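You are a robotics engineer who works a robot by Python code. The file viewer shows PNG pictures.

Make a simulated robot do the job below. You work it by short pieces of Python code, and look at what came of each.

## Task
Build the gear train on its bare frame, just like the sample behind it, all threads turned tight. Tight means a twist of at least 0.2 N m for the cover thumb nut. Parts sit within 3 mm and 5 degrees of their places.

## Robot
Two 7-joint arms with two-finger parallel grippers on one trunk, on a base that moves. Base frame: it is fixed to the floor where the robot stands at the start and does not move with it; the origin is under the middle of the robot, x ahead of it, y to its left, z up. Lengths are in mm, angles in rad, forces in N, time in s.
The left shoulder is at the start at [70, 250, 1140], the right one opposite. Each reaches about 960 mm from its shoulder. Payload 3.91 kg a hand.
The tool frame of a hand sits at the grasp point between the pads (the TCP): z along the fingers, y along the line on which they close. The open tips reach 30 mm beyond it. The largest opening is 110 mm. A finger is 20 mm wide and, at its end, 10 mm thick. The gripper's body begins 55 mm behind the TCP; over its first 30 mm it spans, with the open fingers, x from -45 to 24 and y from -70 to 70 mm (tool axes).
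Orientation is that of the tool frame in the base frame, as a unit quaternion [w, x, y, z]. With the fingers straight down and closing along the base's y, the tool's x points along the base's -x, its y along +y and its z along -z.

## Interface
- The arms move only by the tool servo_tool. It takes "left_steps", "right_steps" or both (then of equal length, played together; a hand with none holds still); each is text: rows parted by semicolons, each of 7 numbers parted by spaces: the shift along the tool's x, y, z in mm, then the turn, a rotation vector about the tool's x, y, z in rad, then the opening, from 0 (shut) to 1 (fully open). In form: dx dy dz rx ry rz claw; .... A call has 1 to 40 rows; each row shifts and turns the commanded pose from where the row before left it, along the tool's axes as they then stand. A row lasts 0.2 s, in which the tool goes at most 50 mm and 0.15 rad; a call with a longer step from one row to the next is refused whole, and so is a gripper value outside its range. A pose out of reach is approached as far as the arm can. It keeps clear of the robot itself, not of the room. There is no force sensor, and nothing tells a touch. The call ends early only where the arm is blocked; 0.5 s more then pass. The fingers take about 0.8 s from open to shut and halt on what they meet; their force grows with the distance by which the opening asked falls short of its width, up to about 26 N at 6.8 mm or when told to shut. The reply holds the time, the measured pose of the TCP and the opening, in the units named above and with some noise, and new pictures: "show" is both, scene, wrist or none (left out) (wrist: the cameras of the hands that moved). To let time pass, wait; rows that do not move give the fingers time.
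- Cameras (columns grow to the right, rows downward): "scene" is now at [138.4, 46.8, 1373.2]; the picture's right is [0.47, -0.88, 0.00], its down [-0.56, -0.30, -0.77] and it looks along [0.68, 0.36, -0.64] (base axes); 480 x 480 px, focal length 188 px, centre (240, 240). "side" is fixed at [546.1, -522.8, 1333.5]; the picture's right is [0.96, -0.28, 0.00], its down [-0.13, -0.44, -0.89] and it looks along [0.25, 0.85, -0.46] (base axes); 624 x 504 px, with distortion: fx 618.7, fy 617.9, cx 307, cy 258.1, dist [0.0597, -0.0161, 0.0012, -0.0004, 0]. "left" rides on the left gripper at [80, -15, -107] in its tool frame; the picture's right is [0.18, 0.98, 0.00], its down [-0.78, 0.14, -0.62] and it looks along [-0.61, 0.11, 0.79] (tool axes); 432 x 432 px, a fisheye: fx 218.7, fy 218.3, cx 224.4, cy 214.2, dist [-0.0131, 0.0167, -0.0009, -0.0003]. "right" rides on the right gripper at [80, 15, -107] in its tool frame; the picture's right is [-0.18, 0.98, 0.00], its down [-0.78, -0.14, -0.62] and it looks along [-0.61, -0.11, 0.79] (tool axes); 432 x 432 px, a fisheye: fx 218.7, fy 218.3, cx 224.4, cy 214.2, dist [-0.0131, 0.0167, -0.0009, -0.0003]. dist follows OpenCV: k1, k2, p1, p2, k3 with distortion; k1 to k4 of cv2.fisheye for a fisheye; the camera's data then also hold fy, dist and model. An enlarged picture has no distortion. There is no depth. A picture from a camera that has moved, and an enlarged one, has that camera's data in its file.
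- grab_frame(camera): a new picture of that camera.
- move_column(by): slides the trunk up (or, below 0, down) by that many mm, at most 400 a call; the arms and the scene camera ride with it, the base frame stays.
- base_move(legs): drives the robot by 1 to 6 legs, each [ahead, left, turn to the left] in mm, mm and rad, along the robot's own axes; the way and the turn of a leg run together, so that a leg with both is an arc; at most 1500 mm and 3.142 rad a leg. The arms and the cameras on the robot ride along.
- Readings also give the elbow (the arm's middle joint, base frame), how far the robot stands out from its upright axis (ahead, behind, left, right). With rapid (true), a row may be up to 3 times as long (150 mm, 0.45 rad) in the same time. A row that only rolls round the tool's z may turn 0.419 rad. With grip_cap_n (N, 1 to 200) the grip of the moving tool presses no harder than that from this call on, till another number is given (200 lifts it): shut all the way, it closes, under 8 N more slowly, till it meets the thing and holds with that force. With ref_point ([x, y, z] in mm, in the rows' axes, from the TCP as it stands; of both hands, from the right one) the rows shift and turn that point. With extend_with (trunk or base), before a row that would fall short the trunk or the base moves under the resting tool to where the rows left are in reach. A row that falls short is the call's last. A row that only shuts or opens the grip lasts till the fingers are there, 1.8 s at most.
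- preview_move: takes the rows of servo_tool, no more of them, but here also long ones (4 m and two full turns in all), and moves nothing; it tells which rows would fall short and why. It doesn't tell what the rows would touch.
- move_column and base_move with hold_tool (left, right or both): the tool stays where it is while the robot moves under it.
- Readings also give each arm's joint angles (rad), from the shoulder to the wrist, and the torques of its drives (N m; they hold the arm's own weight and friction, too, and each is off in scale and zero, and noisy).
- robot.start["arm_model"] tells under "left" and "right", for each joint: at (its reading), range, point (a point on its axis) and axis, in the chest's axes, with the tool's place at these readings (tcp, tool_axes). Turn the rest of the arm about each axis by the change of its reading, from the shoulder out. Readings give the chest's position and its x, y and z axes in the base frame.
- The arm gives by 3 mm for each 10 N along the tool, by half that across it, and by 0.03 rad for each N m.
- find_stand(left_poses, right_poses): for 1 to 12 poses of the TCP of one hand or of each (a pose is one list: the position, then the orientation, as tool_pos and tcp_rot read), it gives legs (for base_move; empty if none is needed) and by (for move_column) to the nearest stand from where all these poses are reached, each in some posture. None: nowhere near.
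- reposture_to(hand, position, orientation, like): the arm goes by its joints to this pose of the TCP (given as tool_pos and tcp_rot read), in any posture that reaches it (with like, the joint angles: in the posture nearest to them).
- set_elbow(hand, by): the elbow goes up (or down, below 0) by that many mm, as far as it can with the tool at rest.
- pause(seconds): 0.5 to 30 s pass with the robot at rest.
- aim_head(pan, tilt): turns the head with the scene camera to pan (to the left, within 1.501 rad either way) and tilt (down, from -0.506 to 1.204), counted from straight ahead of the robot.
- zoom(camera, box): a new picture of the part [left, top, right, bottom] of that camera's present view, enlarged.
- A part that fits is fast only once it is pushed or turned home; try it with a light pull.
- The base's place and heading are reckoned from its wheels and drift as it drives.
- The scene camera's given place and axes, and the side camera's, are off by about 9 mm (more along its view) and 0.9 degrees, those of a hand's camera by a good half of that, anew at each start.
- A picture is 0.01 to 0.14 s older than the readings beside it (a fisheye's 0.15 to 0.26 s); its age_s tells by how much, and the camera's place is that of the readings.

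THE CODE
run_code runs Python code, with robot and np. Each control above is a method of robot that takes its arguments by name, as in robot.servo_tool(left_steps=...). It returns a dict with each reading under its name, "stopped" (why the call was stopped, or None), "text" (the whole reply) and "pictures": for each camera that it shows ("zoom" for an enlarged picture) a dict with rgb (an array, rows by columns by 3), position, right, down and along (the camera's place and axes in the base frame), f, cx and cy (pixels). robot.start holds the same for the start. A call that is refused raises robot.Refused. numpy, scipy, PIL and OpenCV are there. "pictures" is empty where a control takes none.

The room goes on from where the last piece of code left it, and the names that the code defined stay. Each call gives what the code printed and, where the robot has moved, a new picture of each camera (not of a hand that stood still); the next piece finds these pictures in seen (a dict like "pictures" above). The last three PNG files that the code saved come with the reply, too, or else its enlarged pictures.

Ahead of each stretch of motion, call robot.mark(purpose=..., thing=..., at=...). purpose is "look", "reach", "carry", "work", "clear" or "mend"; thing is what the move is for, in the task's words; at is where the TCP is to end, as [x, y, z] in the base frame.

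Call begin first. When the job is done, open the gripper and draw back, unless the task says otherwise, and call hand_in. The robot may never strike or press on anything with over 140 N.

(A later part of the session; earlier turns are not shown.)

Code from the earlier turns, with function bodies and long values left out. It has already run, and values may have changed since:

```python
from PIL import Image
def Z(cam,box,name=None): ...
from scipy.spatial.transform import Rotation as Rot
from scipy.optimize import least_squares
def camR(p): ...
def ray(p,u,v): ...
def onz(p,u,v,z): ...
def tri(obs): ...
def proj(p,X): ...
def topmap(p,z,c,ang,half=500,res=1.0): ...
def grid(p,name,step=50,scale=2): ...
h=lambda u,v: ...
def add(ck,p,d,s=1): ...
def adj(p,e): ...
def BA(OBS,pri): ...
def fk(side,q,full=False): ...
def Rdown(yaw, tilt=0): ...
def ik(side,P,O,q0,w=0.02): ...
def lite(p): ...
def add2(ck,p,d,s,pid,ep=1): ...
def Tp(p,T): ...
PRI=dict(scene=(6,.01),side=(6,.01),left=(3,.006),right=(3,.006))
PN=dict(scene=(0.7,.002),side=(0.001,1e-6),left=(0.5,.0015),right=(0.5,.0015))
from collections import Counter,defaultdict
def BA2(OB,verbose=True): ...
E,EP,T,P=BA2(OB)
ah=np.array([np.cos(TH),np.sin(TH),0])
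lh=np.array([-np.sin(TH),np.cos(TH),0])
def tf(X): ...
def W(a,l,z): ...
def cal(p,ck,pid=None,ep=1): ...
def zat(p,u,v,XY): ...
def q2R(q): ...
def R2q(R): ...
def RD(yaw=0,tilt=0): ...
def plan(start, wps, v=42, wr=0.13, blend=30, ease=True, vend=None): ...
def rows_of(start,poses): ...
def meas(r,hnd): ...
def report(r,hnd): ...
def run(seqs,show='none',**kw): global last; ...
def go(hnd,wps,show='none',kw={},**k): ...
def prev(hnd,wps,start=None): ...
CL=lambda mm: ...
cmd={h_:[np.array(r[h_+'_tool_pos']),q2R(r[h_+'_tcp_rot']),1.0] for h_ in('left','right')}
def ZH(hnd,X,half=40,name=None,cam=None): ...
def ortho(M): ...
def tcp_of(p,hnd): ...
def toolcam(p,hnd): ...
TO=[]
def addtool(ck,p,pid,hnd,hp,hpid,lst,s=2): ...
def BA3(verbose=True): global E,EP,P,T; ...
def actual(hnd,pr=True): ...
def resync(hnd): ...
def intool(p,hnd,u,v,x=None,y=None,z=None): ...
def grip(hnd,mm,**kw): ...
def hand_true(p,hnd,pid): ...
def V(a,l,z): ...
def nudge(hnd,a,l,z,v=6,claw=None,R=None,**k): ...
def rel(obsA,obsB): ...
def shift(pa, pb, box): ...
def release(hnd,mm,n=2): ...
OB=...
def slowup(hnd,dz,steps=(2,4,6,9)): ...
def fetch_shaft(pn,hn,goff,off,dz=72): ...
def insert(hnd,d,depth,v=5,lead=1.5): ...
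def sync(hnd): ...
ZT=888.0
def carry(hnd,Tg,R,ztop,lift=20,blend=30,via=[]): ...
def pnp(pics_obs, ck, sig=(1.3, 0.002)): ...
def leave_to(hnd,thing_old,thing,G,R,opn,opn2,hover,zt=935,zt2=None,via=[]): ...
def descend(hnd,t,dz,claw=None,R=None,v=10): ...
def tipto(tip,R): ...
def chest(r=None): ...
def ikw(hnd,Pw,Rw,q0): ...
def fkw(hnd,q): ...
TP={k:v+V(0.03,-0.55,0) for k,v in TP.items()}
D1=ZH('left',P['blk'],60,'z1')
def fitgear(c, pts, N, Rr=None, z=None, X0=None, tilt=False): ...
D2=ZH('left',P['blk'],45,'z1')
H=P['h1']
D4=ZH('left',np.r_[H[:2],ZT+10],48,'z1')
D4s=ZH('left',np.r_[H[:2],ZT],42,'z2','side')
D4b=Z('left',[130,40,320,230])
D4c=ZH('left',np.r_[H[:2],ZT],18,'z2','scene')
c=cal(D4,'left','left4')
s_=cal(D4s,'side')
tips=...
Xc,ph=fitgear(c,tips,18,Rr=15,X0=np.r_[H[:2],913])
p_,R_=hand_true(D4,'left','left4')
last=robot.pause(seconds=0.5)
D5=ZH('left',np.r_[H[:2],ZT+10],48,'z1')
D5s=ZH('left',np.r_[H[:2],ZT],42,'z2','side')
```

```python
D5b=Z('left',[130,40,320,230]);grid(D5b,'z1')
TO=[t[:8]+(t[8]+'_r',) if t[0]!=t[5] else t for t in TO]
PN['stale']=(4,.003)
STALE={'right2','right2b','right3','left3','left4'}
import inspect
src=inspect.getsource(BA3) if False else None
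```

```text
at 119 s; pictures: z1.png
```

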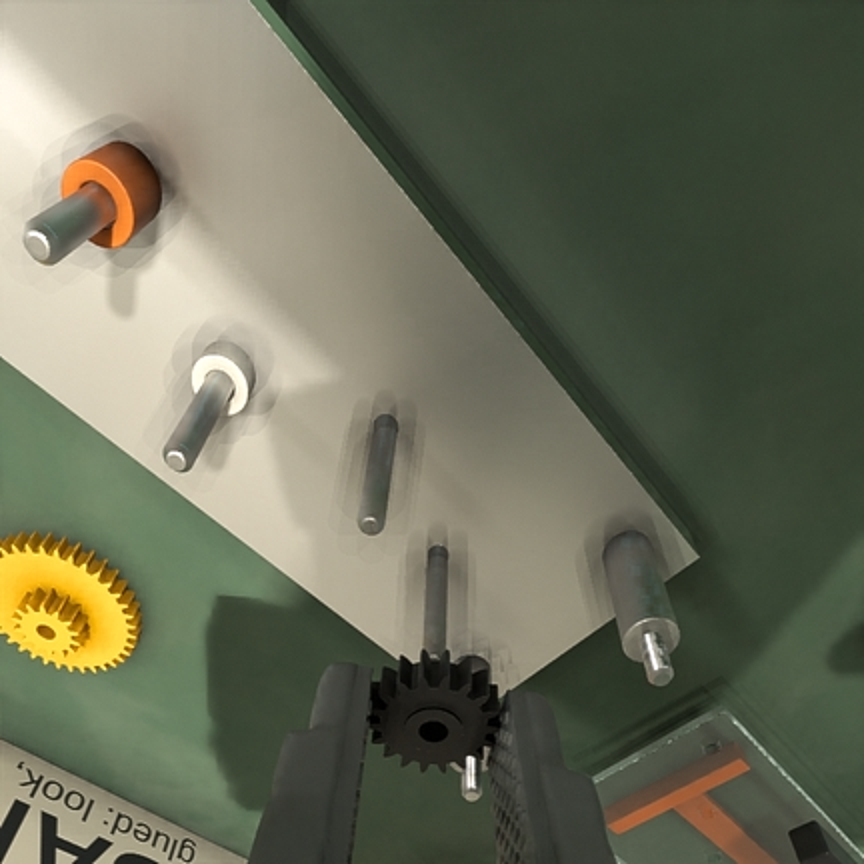

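```python
def BA3(verbose=True):
    global E,EP,T,P
    cnt=defaultdict(set)
    for o in OB: cnt[o[0]].add(o[5])
    O=[o for o in OB if len(cnt[o[0]])>1]
    names=sorted({o[0] for o in O});cks=list(PRI);pck={o[5]:o[1] for o in O};pck.update({t[4]:t[0] for t in TO});pck.update({t[8]:t[5] for t in TO});pids=sorted(pck)
    X0=[P[m] if m in P else tri([(o[2],o[3],o[4]) for o in O if o[0]==m])[0] for m in names]
    ni=np.array([names.index(o[0]) for o in O]);ci=np.array([cks.index(o[1]) for o in O]);pi=np.array([pids.index(o[5]) for o in O]);ep=np.array([o[6]==0 or o[1]=='side' for o in O])
    Rs=np.array([camR(o[2]) for o in O]);Ps=np.array([o[2]['position'] for o in O]);F=np.array([o[2]['f'] for o in O])
    nrm=lambda p,u,v:(lambda c:c[:2]/c[2])(camR(p)@ray(p,u,v))
    xy=np.array([nrm(o[2],o[3],o[4]) for o in O]);txy=[nrm(t[1],t[2],t[3]) for t in TO]
    TW=[(lambda pr:pr[0]+pr[1]@t[6])(tcp_of(t[7],t[5])) for t in TO]
    n1=6*len(cks);n2=n1+6*len(pids);n3=n2+3
    pn=lambda p:PN['stale'] if p in STALE else PN[pck[p]]
    w=np.r_[np.ravel([[PRI[c][0]]*3+[PRI[c][1]]*3 for c in cks]),np.ravel([[pn(p)[0]]*3+[pn(p)[1]]*3 for p in pids]),15,15,.03]
    c0=np.array([640,280,0.])
    def res(x):
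        Ec=x[:n1].reshape(-1,6);Ep=x[n1:n2].reshape(-1,6)
        E=Ec[ci]+Ep[pi];T=x[n2:n3];X=x[n3:].reshape(-1,3)[ni]
        Rz=Rot.from_euler('z',T[2]).as_matrix()
        X=np.where(ep[:,None],(X-c0-[T[0],T[1],0])@Rz+c0,X)
        c=np.einsum('nij,nj->ni',Rs,X-Ps)-E[:,:3];c=Rot.from_rotvec(E[:,3:]).apply(c)
        rt=[]
        for t,xw,m in zip(TO,TW,txy):
            e=Ec[cks.index(t[0])]
            if t[0]!=t[5]:
                e=e+Ep[pids.index(t[4])];eh=Ep[pids.index(t[8])];Rh=camR(t[7]);ch=Rh@(xw-t[7]['position'])
                xw=xw+Rh.T@(eh[:3]-np.cross(eh[3:],ch))
                if t[0]=='side': xw=(xw-c0-[T[0],T[1],0])@Rz+c0
            cc=camR(t[1])@(xw-t[1]['position'])-e[:3];cc=cc+np.cross(e[3:],cc)
            rt+=list((cc[:2]-m*cc[2])/0.25)
        return np.r_[((c[:,:2]/c[:,2:]-xy)*F[:,None]/0.7).ravel(),rt,x[:n3]/w]
    s=least_squares(res,np.r_[np.ravel([E[c] for c in cks]),np.ravel([EP.get(p,np.zeros(6)) for p in pids]),T,np.ravel(X0)],x_scale='jac')
    rr=np.linalg.norm(s.fun[:2*len(O)].reshape(-1,2),axis=1)*0.7
    E,EP,T=dict(zip(cks,s.x[:n1].reshape(-1,6))),dict(zip(pids,s.x[n1:n2].reshape(-1,6))),s.x[n2:n3];P=dict(P);P.update(zip(names,s.x[n3:].reshape(-1,3)))
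    print('rms',np.sqrt(np.mean(rr**2)),[(O[i][0],O[i][5],float(round(rr[i],1))) for i in np.argsort(-rr)[:5]])
    if verbose:
        for k in E: print(k,E[k][:3],E[k][3:]*1000)
        for k in EP:
            if not k.startswith('side'): print('  ',k,EP[k][:3],EP[k][3:]*1000)
PN['left']=PN['right']=(0.8,.0015)
add2('left',D5b,dict(t2=(369.5,525.5),t3=(176,460.5),t4=(36,246),sFL=(661,678),cFL=(700,557),yel=(46,632)),2,'left5')
add2('left',D5,dict(sBL=(523,713)),2,'left5')
addtool('side',D5s,'side0','left',D5,'left5_r',[((10,15,30),(467,400))])
BA3()
for n in('t1','t2','t3','t4','t5','sFL','sBL','h1','pur','red','blu','yel'): print(n,tf(P[n]))
c=cal(D5,'left','left5');s_=cal(D5s,'side')
X,e=tri([(c,423/2,542/2),(s_,594/2,328/2)]);print(tf(X)-tf(P['t1']),e)
Xc,ph=fitgear(c,np.array(tips)+[0,3.4],18,Rr=15,X0=np.r_[H[:2],913]);print(tf(Xc)-tf(P['t1']))
```

```text
rms 0.6286133444911947 [('bx5', 'left1', 4.4), ('sFL', 'right1', 2.2), ('cBL', 'left0', 1.9), ('cBL', 'scene1', 1.8), ('red', 'left1', 1.7)]
scene [ 6.18 12.46  1.7 ] [ -1.92 -19.06   7.2 ]
side [-1.77  0.66  4.84] [-2.2  -4.65  1.98]
left [-0.14 -2.35 -0.66] [8.59 2.98 1.58]
right [2.22 0.85 3.19] [ 7.71  8.06 -0.02]
   left0 [ 0.18  0.12 -0.64] [0.01 0.12 0.65]
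   left1 [-0.36 -0.43  0.41] [-1.57 -0.06 -0.74]
   left1b [0.3  0.51 0.33] [ 1.31 -0.55  0.61]
   left2 [ 0.44 -0.27 -0.66] [ 1.22 -0.23 -0.03]
   left2_r [ 0.46 -0.03  0.18] [-0.06 -0.02  0.17]
   left3 [-0.93  0.08  0.87] [-3.12 -0.55 -0.61]
   left4 [-0.21  4.65 -3.31] [ 0.73  0.85 -1.37]
   left5 [-0.11  1.09 -0.93] [0.79 0.53 0.03]
   left5_r [ 0.03  1.23 -0.3 ] [ 0.64 -0.03 -0.07]
   right0 [0.3  0.22 0.64] [ 0.79  0.98 -1.  ]
   right1 [ 0.25  0.24 -0.64] [-0.59 -0.41  0.36]
   right2 [-0.24 -1.17  0.9 ] [ 1.19 -0.38  0.74]
   right2_r [-0.48 -1.04  0.42] [-0.64  0.26  0.14]
   right2b [-1.    2.89 -0.1 ] [1.35 0.23 1.03]
   right3 [-0.71 -0.9   1.98] [-0.47 -0.8   0.59]
   right3_r [-0.91 -0.41  1.45] [-0.07  0.49  0.09]
   right4 [-0.08 -0.03 -0.01] [-0.03  0.06  0.02]
   right4_r [-0.06 -0.34  0.27] [-0.52  0.02  0.18]
   scene0 [ 0.17 -0.   -0.42] [-0.2  -0.33  0.55]
   scene1 [-0.24  0.06  0.44] [-0.11 -0.5   0.44]
   scene2 [ 0.17  0.08 -0.19] [ 0.22  0.15 -0.41]
   scene3 [-0.01  0.04  0.18] [ 0.01 -0.08 -0.29]
t1 [  8.86  69.79 886.82]
t2 [ -7.64  34.98 887.21]
t3 [  8.98  -0.5  886.99]
t4 [ -6.23 -33.04 887.  ]
t5 [  8.19 -66.04 888.  ]
sFL [-30.42 107.09 893.92]
sBL [ 31.7  107.34 893.84]
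h1 [  8.64  69.47 838.43]
pur [398.3  121.45 806.03]
red [383.82 339.55 816.83]
blu [ 381.01 -229.79  819.77]
yel [140.23  -1.37 818.63]
[-3.78 -2.94 28.88] [0.1 0.1]
  gear centre [  8.71  70.46 911.17] R 15.00 phase 4.27 deg (pitch 20.00) rms 1.39 
[-0.15  0.67 24.35]
at 119 s; pictures: none, as the robot has not moved
```

```python
print(D5['f'],D4['f'],D2['f'],D1['f'])
for z in(21,23,25,27,29): print(z,intool(D5,'left',423/2,542/2,z=z))
print('corners',intool(D5,'left',264/2,377/2,z=30),intool(D5,'left',616/2,433/2,z=30), intool(D2,'left',203/2,267/2,z=30),intool(D2,'left',585/2,331/2,z=30))
for z in(911,913,915): fitgear(cal(D4,'left','left5'),tips,18,z=z,X0=np.r_[H[:2],z])
im=Image.fromarray(np.clip(D5['rgb'].astype(float)*2.5,0,255).astype('u1')).crop((110,150,320,335)).resize((1050,925),Image.BICUBIC);im.save('z1.png')
p_,R_=hand_true(D5,'left','left5');print(tf(p_),R_.T@(X-p_))
p_,R_=hand_true(D5,'left','left5_r');print(tf(p_),R_.T@(X-p_))
```

```text
921.5 921.5 998.9 716.6
21 [ 2.14 -0.09 21.  ]
23 [ 0.88  0.15 23.  ]
25 [-0.38  0.38 25.  ]
27 [-1.64  0.62 27.  ]
29 [-2.9   0.86 29.  ]
corners [  9.85 -14.73  30.  ] [ 9.96 14.89 30.  ] [ 10.1  -14.76  30.  ] [ 9.94 14.94 30.  ]
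  gear centre [  7.46  69.21 911.  ] R 14.82 phase -5.92 deg (pitch 20.00) rms 0.16 
  gear centre [  7.12  68.99 913.  ] R 14.45 phase 4.31 deg (pitch 20.00) rms 1.35 
  gear centre [  4.58  66.56 915.  ] R 14.29 phase -5.92 deg (pitch 20.00) rms 0.16 
[  2.32  64.77 937.75] [ 1.21 -0.01 22.28]
[  2.57  65.3  937.43] [ 1.63 -0.32 21.86]
at 119 s; pictures: z1.png
```

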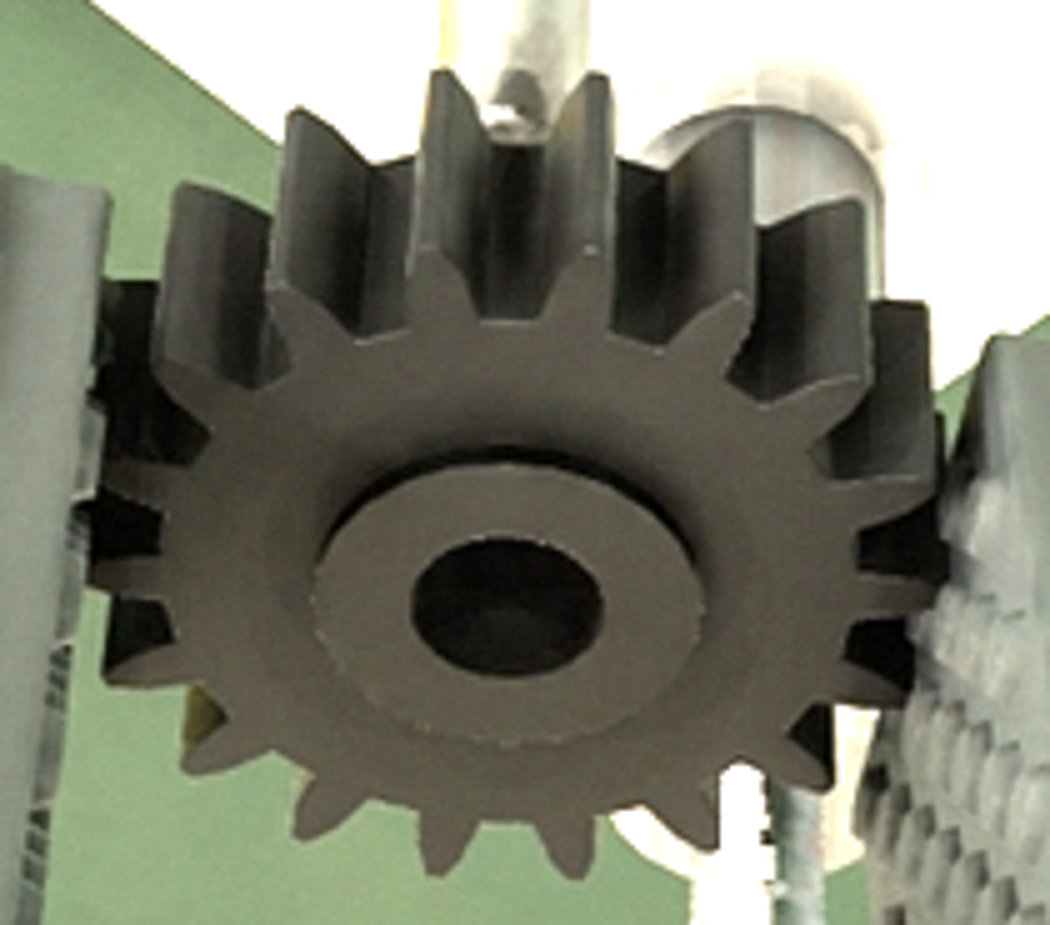

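```python
t5=np.array([(425,248),(593,248),(276,291),(744,295),(158,358),(862,377),(930,483),(110,682),(190,770),(298,836),(436,876),(577,877),(712,847),(827,788)])/5+[110,150]
c=cal(D5,'left','left5')
for z in(911,914.8):
    D_=np.array([onz(c,u,v,z) for u,v in t5]);s=least_squares(lambda x:np.linalg.norm(D_[:,:2]-x[:2],axis=1)-x[2],np.r_[D_.mean(0)[:2],15]);print(z,tf(np.r_[s.x[:2],z]),s.x[2],s.fun)
    print('boss',np.linalg.norm(onz(c,315/5+110,605/5+150,z+1)-onz(c,705/5+110,605/5+150,z+1)))
c1=cal(Z0:=D1,'left','left3')
tips1=[(442,353),(397,356),(357,372),(326,398),(311,428),(311,460),(326,491),(353,516),(388,534),(428,543),(467,541),(504,528),(535,505),(555,478),(559,446),(549,413),(524,384),(486,363)]
print(tf(P['blk']))
for z in(P['blk'][2]-1,):
    D_=np.array([onz(c1,u/2,v/2,z) for u,v in tips1]);s=least_squares(lambda x:np.linalg.norm(D_[:,:2]-x[:2],axis=1)-x[2],np.r_[D_.mean(0)[:2],15]);print(z,tf(np.r_[s.x[:2],z]),s.x[2],s.fun)
    print('boss',np.linalg.norm(onz(c1,378/2,455/2,z+1)-onz(c1,488/2,460/2,z+1)))
s_=cal(D5s,'side');print('boss side',(644-544)/2/s_['f']*(camR(s_)@(X-s_['position']))[2])
```

```text
911 [  7.57  69.31 911.  ] 15.015543754979404 [-0.01  0.1  -0.11  0.04  0.16 -0.02 -0.13 -0.09 -0.13  0.01  0.16  0.03
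 -0.01  0.01]
boss 13.284256599556105
914.8 [  4.84  66.8  914.8 ] 14.511822559855542 [-0.01  0.1  -0.11  0.04  0.15 -0.02 -0.13 -0.09 -0.12  0.01  0.15  0.03
 -0.01  0.01]
boss 12.834645089142981
[420.24 205.98 807.19]
806.192348767857 [420.63 206.18 806.19] 14.824128642632722 [ 0.03  0.01 -0.11 -0.02  0.07  0.08 -0.01 -0.13 -0.05  0.13  0.12 -0.08
 -0.19  0.1   0.    0.03  0.03 -0.02]
boss 13.044557673127391
boss side 12.74671388033713
at 119 s; pictures: none, as the robot has not moved
```

```python
_run=run
def run(seqs,show='none',hold=0,**kw):
    return _run({k:list(s)+[s[-1]]*hold for k,s in seqs.items()},show,**kw)
def go(hnd,wps,show='none',kw={},hold=2,**k): return run({hnd:plan(cmd[hnd],wps,**k)},show,hold=hold,**kw)
def carry(hnd,Tg,R,ztop,lift=20,blend=30,via=[]):
    s=slowup(hnd,lift,(3,7,10));p0=s[-1][0]
    s+=plan(s[-1],[(np.r_[p0[:2],ztop],cmd[hnd][1],cmd[hnd][2])]+via+[(np.r_[Tg[:2],ztop],R,cmd[hnd][2]),(Tg,R,cmd[hnd][2])],blend=blend)
    return run({hnd:s},hold=2)
d=tf(X)-tf(P['t1'])
r=nudge('left',-d[0],-d[1],-(d[2]-10-3),v=6,ease=False)
D6=ZH('left',np.r_[H[:2],ZT],48,'z1')
D6s=ZH('left',np.r_[H[:2],ZT],42,'z2','side')
```

```text
left t 120.0 stop None meas [  5.38  67.63 923.  ] cmd [  5.99  68.13 920.98] rot err mrad [-0.27  0.24 -2.84] w 28.4
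   q [ 1.14  0.48 -1.66  2.2   0.95 -1.73  2.33] tau [18.88 -0.64  3.64  6.23 -0.06 -0.19  0.19] elbow [  14.7   411.75 1116.9 ]
at 120 s; pictures: scene, left, side, z1.png, z2.png
```

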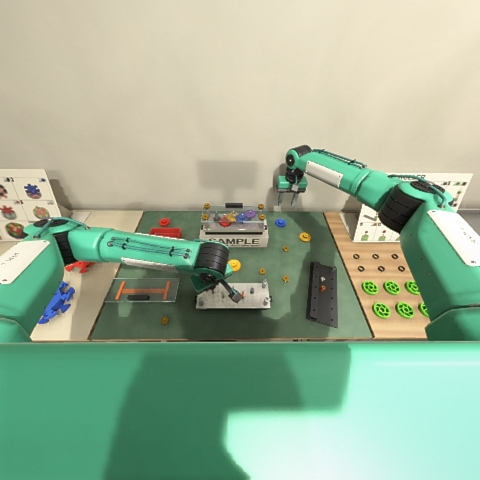

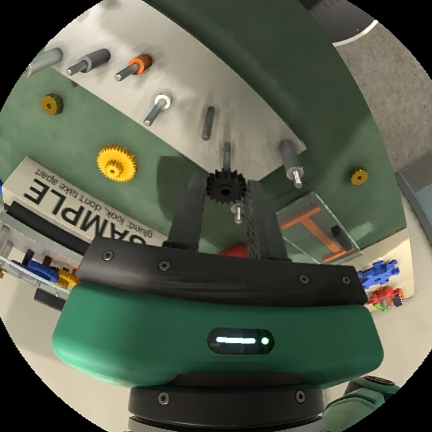

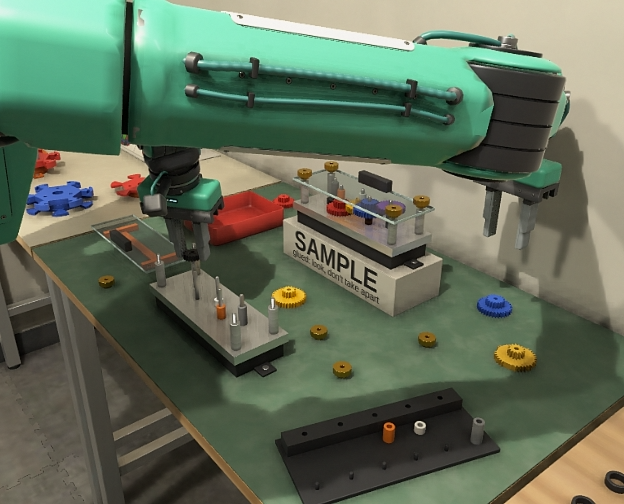

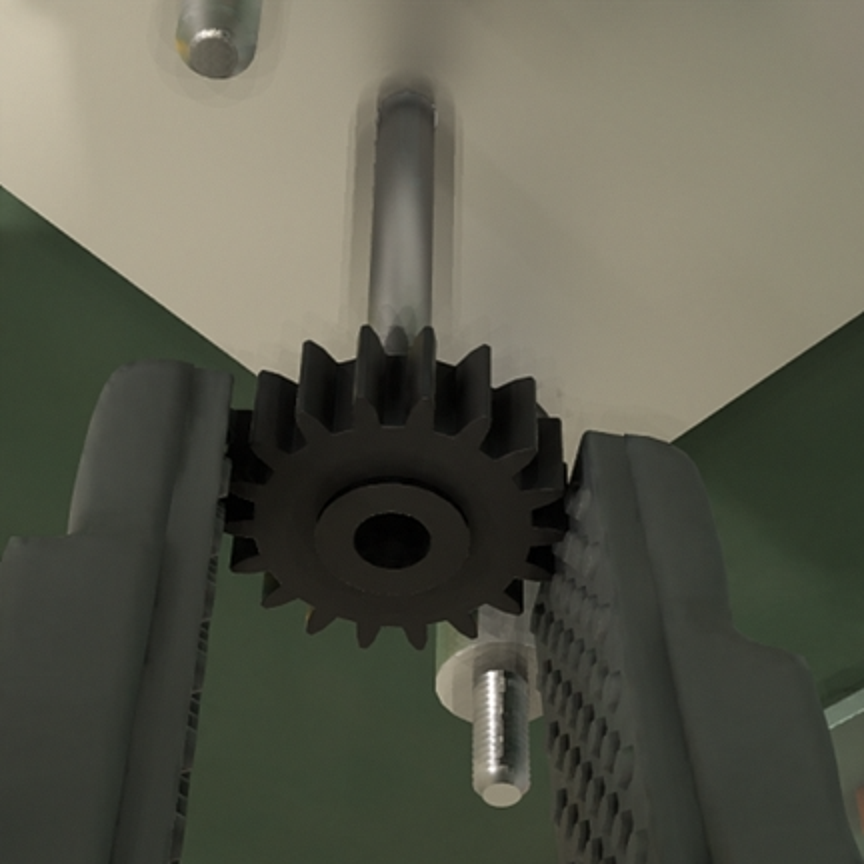

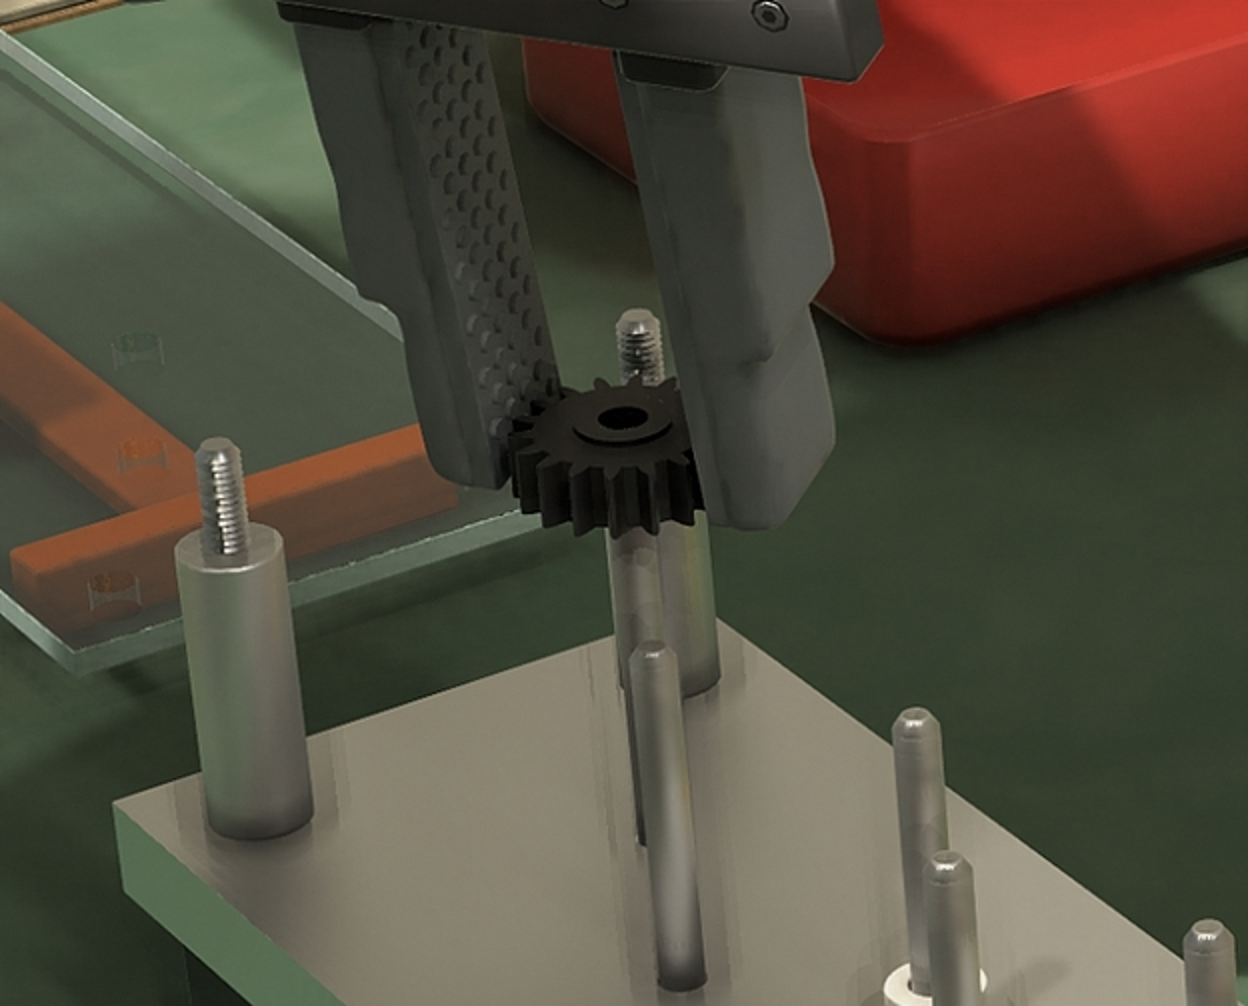

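```python
PN_=lambda obs,ck:pnp(obs,ck,(1.0,.0015))
e=PN_([(D6,P['t2'],212/2,50/2),(D6,P['sBL'],501/2,795/2)],'left');c=adj(D6,e);s_=cal(D6s,'side')
X,er=tri([(c,392/2,540/2),(s_,623/2,418/2)]);d=tf(X)-tf(P['t1']);print(d,er)
def insert(hnd,d,depth,v=5,lead=1.5,R=None):
    c0_=cmd[hnd][0].copy();R_=cmd[hnd][1];cl=cmd[hnd][2]
    p1_=c0_+V(-d[0],-d[1],-d[2]+lead);p2_=c0_+V(-d[0],-d[1],-d[2]-depth)
    s=plan(cmd[hnd],[(p1_,R_,cl)],v=5,ease=False);s=s+[s[-1]]
    s+=plan(s[-1],[(p2_,R_,cl)],v=v,ease=False)
    return run({hnd:s},hold=2)
if np.hypot(d[0],d[1])<1.5:
    d[2]-=10;r=insert('left',d,9,v=4,lead=2)
    D6=ZH('left',np.r_[H[:2],ZT],48,'z1')
    D6s=ZH('left',np.r_[H[:2],ZT],42,'z2','side')
```

```text
pnp [1.53 1.21 0.15] [ 0.47 -0.6  -0.03] res [0.03 0.04 0.11 0.06]
[ 0.01 -0.09 13.51] [0. 0.]
left t 121.5 stop None meas [  6.31  68.87 910.7 ] cmd [  5.98  68.22 908.47] rot err mrad [-0.27  0.24 -2.84] w 28.4
   q [ 1.12  0.48 -1.67  2.19  0.92 -1.71  2.32] tau [19.15 -0.65  3.6   6.44 -0.1  -0.17  0.16] elbow [  13.64  413.13 1112.3 ]
at 122 s; pictures: scene, left, side, z1.png, z2.png
```

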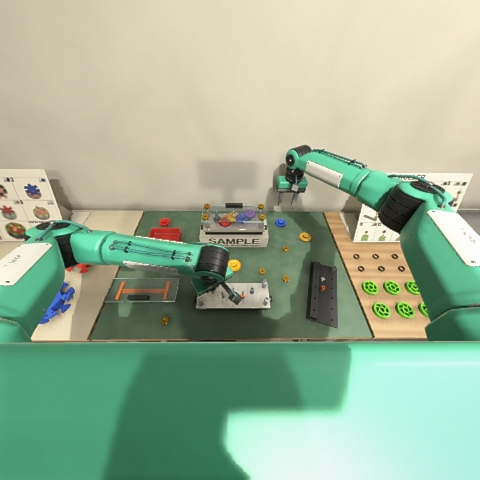

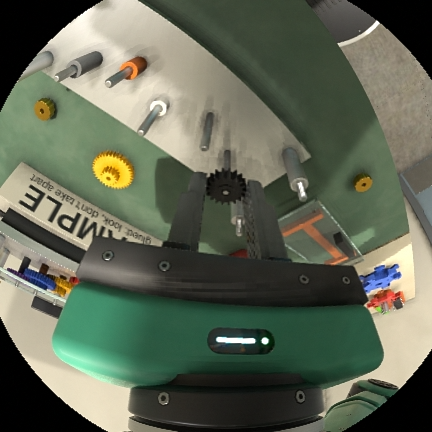

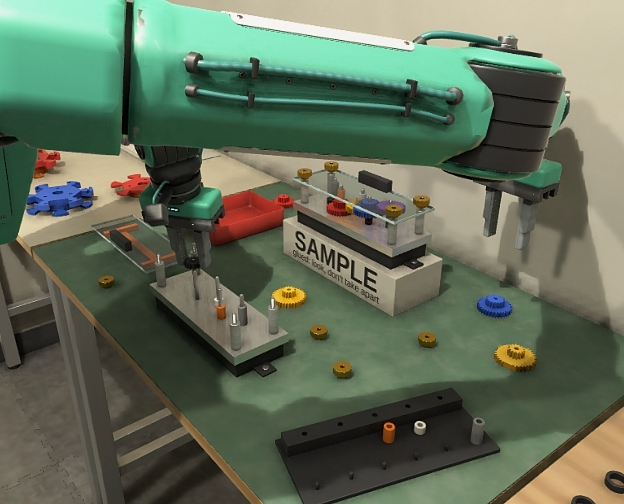

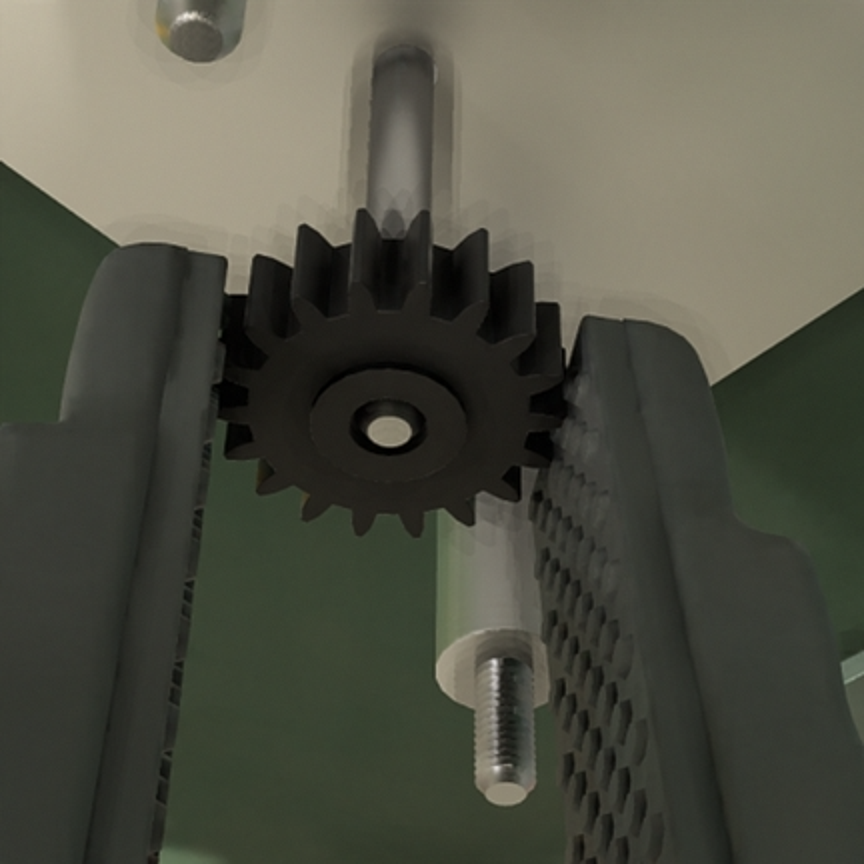

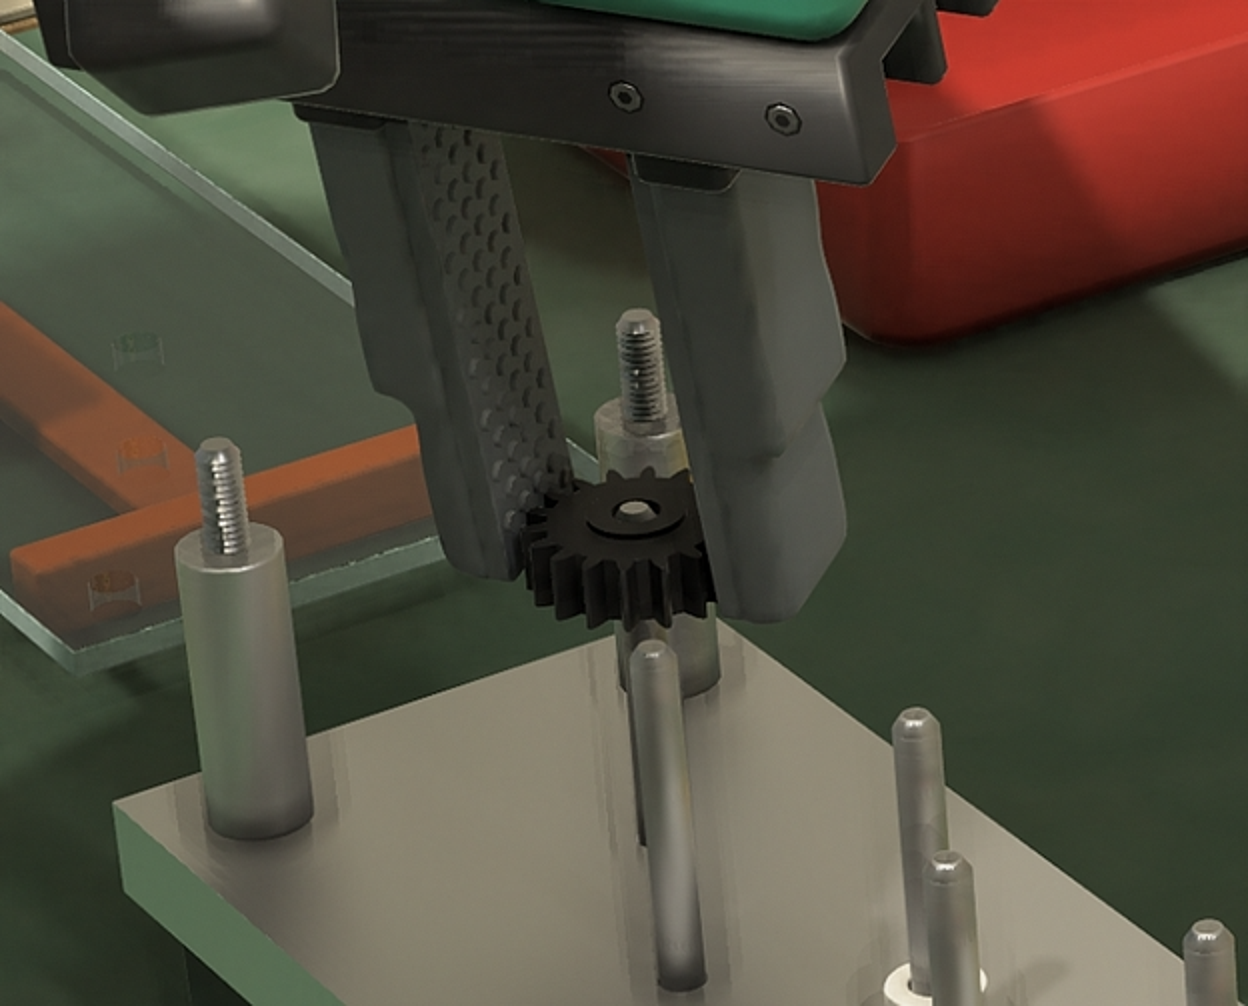

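```python
r=nudge('left',0,0,-37.5,v=12,hold=0)
X=P['red'];G=np.r_[X[:2],839]
robot.mark(purpose='clear',thing='black gear',at=list(cmd['left'][0]+[0,0,70]))
grip('left',36)
D6s=ZH('left',np.r_[H[:2],860],42,'z0','side')
robot.mark(purpose='reach',thing='red gear',at=list(G))
c=cmd['left']
r=go('left',[(c[0]+[0,0,95],c[1],CL(36)),(W(345,335,935),RD(0,0),CL(40)),(G+[0,0,20],RD(0,0),CL(40))],blend=28)
sync('left')
D1=ZH('left',X,60,'z1')
D1s=ZH('left',X,42,'z2','side')
```

```text
left t 122.9 stop None meas [  5.2   68.24 872.8 ] cmd [  5.98  68.22 870.97] rot err mrad [-4.95 -2.94  8.27] w 28.4
   q [ 1.08  0.48 -1.72  2.14  0.85 -1.65  2.32] tau [18.58  0.26  3.46  6.05 -0.42 -0.64  0.11] elbow [   6.9   413.75 1095.6 ]
left t 123.4 stop None meas [  6.36  69.82 872.4 ] cmd [  5.98  68.22 870.97] rot err mrad [-2.97 -2.72  8.45] w 36.4
   q [ 1.08  0.48 -1.72  2.13  0.85 -1.65  2.31] tau [18.15 -1.41  3.13  6.98 -0.22 -0.26  0.16] elbow [   6.9   413.75 1095.6 ]
left t 127.3 stop None meas [383.24 340.1  860.5 ] cmd [383.82 339.55 859.  ] rot err mrad [-7.01 -4.77  6.22] w 40.1
   q [ 1.24  0.49 -1.5   0.75  1.44 -1.29  0.28] tau [28.55  1.4   1.96  3.07 -0.07  0.    0.17] elbow [  26.76  418.6  1154.  ]
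  sync [-0.36 -0.85  1.21] [-5.58 -5.38  6.39] diff [-0.42  2.81  0.58]
at 127 s; pictures: scene, left, side, z0.png, z1.png, z2.png
```

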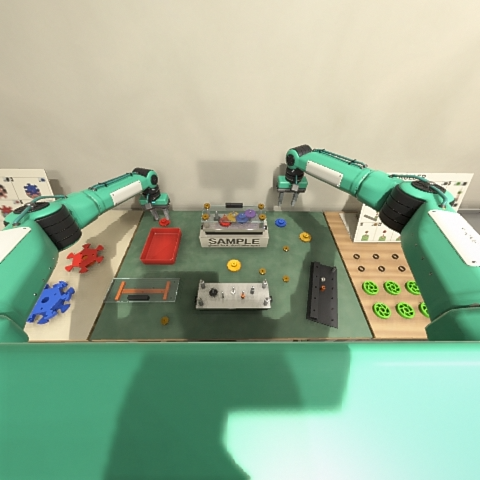

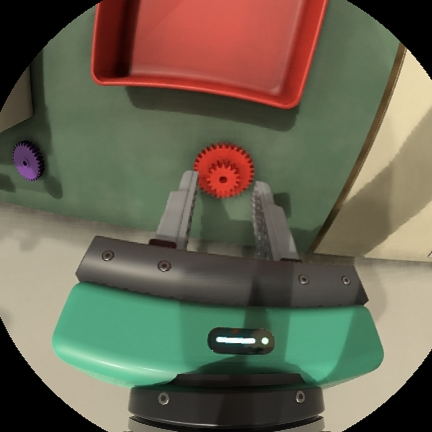

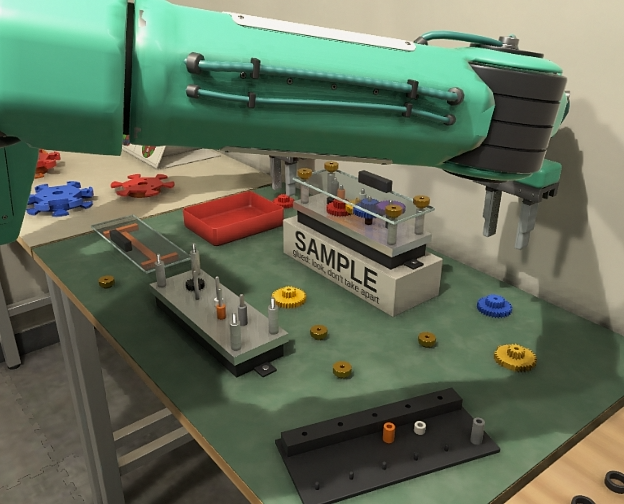

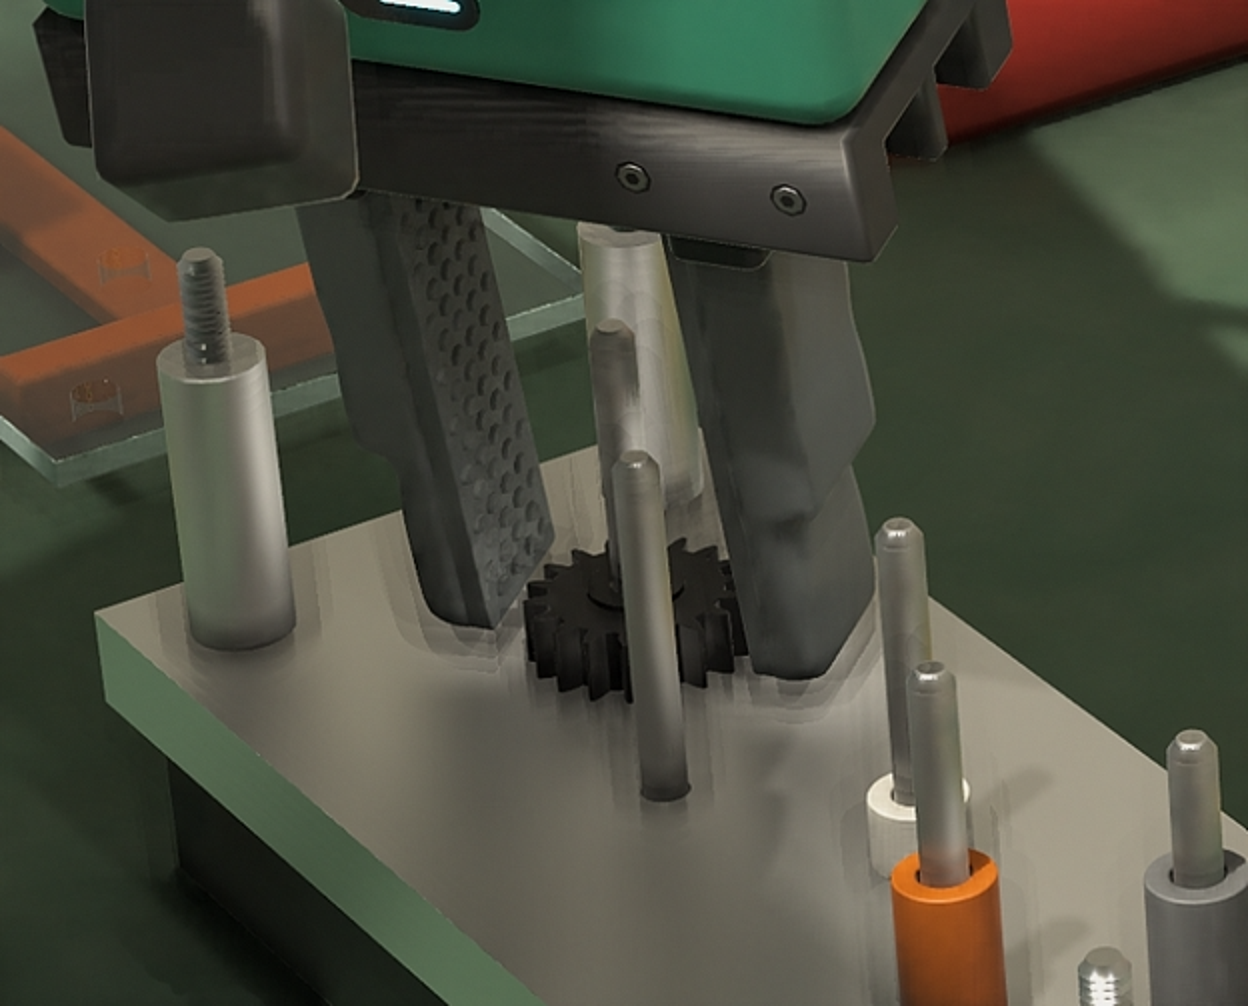

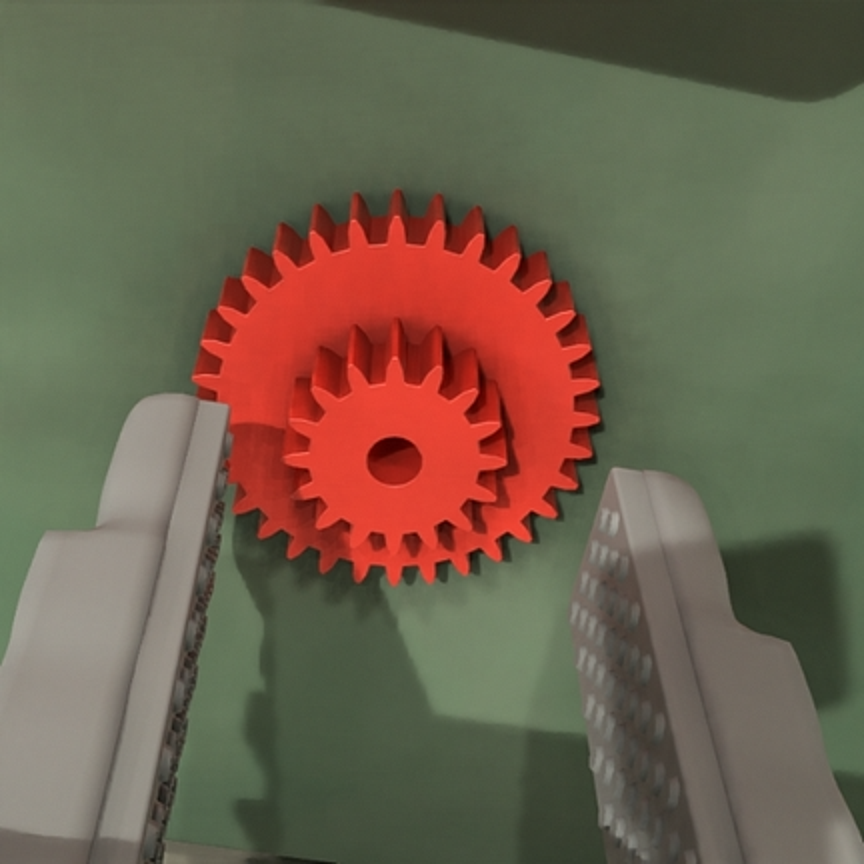

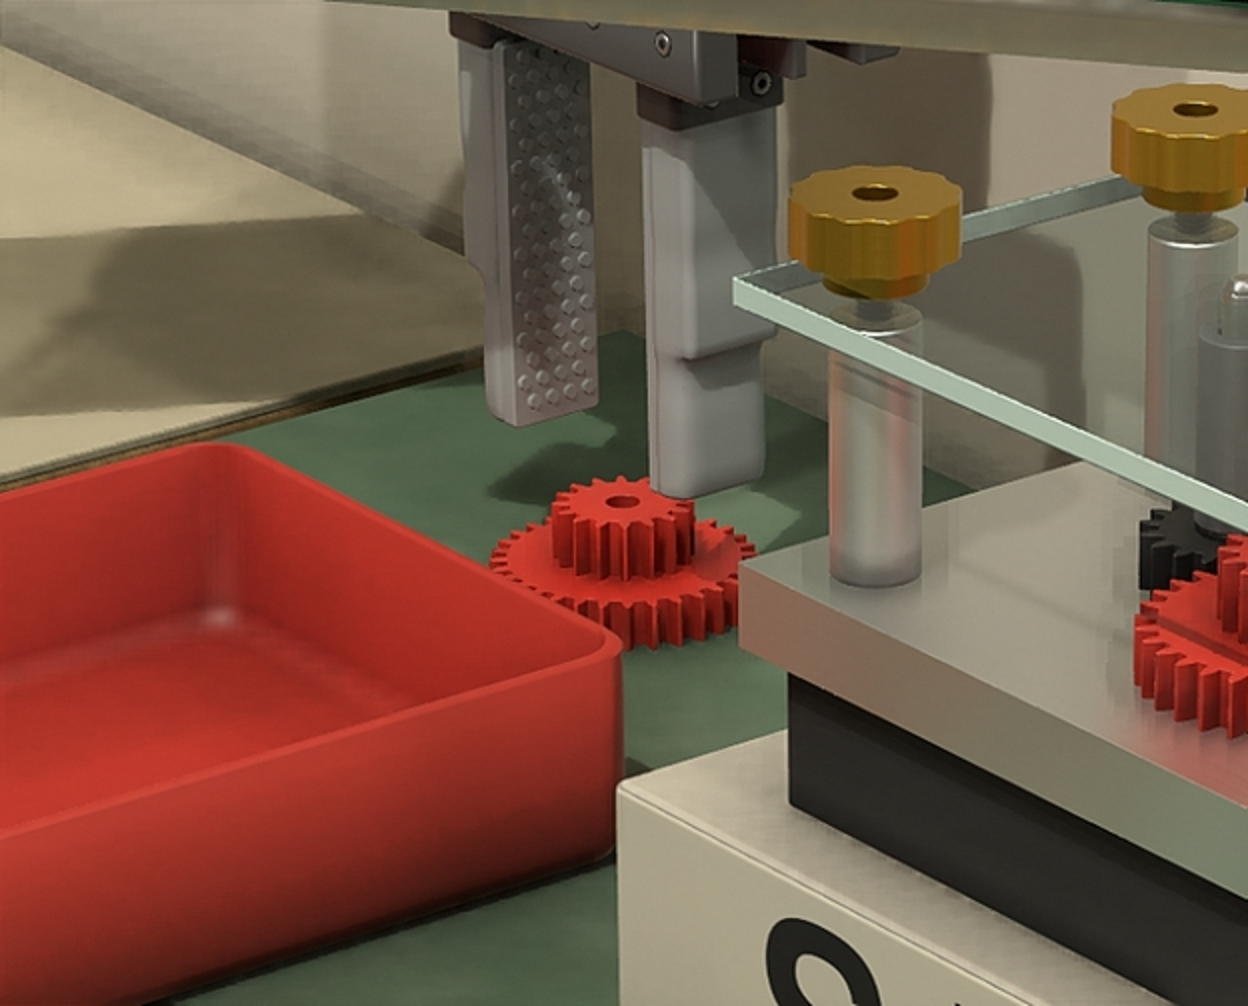

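```python
def fitgear(c,pts,N,z,s=2):
    D_=np.array([onz(c,u/s,v/s,z) for u,v in pts]);f=least_squares(lambda x:np.linalg.norm(D_[:,:2]-x[:2],axis=1)-x[2],np.r_[D_.mean(0)[:2],15])
    X=np.r_[f.x[:2],z];an=np.arctan2((D_-X)@lh,(D_-X)@ah);m=np.exp(1j*N*an).mean();ph=np.degrees(np.angle(m)/N)
    print('  gear',tf(X),'R %.2f rms %.2f phase %.2f (pitch %.2f, coh %.2f)'%(f.x[2],np.sqrt(np.mean(f.fun**2)),ph,360/N,abs(m)));return X,ph
c=cal(D1,'left');s_=cal(D1s,'side')
X,e=tri([(c,395/2,461/2),(s_,623/2,501/2)]);F,e2=tri([(c,613/2,466/2),(s_,517/2,426/2)]);p_,R_=tcp_of(D1,'left');Ft=p_+R_@[10,20.8,30]
print(tf(X),e,tf(F),e2,tf(Ft))
sm=[(395,361),(351,368),(314,390),(290,422),(283,461),(292,499),(317,529),(353,549),(394,556),(436,548),(472,529),(498,499),(507,461),(499,423),(475,390),(439,368)]
bg=[(397,219),(354,222),(313,233),(276,251),(243,277),(218,307),(200,342),(192,378),(440,222),(481,234),(520,253),(552,279),(577,311),(593,347),(599,385),(597,422),(586,458),(567,491),(544,519),(515,544),(473,572),(395,585),(361,582),(430,583)]
_,phs=fitgear(c,sm,16,X[2]);_,phb=fitgear(c,bg[:16],32,X[2]-10.5)
print('in tool',R_.T@(X-p_),R_.T@(F-p_))
```

```text
[382.29 336.02 819.17] [1.1 1.1] [373.54 358.27 829.08] [0.4 0.4] [373.71 357.9  829.77]
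  gear [383.66 335.65 819.17] R 13.02 rms 0.09 phase 10.59 (pitch 22.50, coh 0.97)
  gear [383.44 335.63 808.67] R 24.99 rms 0.18 phase -1.24 (pitch 11.25, coh 0.99)
in tool [ 1.63 -1.09 40.75] [10.17 21.18 30.7 ]
at 127 s; pictures: none, as the robot has not moved
```

```python
def descend(hnd,t,dz,claw=None,R=None,v=10):
    c=cmd[hnd];tw=c[1]@np.array(t);dxy=np.r_[tw[:2],0];cl=c[2] if claw is None else CL(claw);R=c[1] if R is None else R
    return go(hnd,[(c[0]+dxy-[0,0,dz*0.35],R,cl),(c[0]+dxy-[0,0,dz],R,cl)],v=v,blend=4,hold=0)
t=intool(D1,'left',395/2,461/2,z=40.75);print(t)
descend('left',t,19.5,36,RD(-0.012))
grip('left',0)
H=P['h2']
robot.mark(purpose='carry',thing='red gear',at=list(H+[0,0,42]))
ZT=887.0
carry('left',np.r_[H[:2],ZT+41+8],RD(0.6),960,blend=25)
sync('left')
D4=ZH('left',np.r_[H[:2],ZT+10],85,'z1')
D4s=ZH('left',np.r_[H[:2],ZT-10],42,'z2','side')
```

```text
[ 0.52 -1.47 40.75]
left t 129.0 stop None meas [380.65 339.52 840.1 ] cmd [383.16 337.   840.71] rot err mrad [3.12 5.5  0.16] w 36.1
   q [ 1.22  0.47 -1.5   0.7   1.43 -1.28  0.24] tau [29.03  1.41  1.63  2.98 -0.06 -0.15  0.15] elbow [  28.36  405.49 1146.6 ]
left t 129.6 stop None meas [380.33 340.07 840.6 ] cmd [383.16 337.   840.71] rot err mrad [1.16 5.89 0.16] w 25.1
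   q [ 1.22  0.47 -1.5   0.7   1.43 -1.28  0.24] tau [28.44  0.65  1.87  2.67  0.02 -0.07  0.11] elbow [  28.36  405.49 1146.6 ]
left t 134.9 stop None meas [ -7.3   38.23 936.5 ] cmd [ -7.43  35.24 936.  ] rot err mrad [ 1.54  4.2  -3.99] w 25.1
   q [ 1.18  0.46 -1.61  2.17  1.16 -1.59  2.31] tau [18.77 -0.98  3.78  5.36  0.02  0.04  0.08] elbow [  28.4   405.05 1129.8 ]
  sync [0.66 2.35 0.39] [ 1.34  3.78 -3.99] diff [-1.05  1.28  0.23]
at 135 s; pictures: scene, left, side, z1.png, z2.png
```

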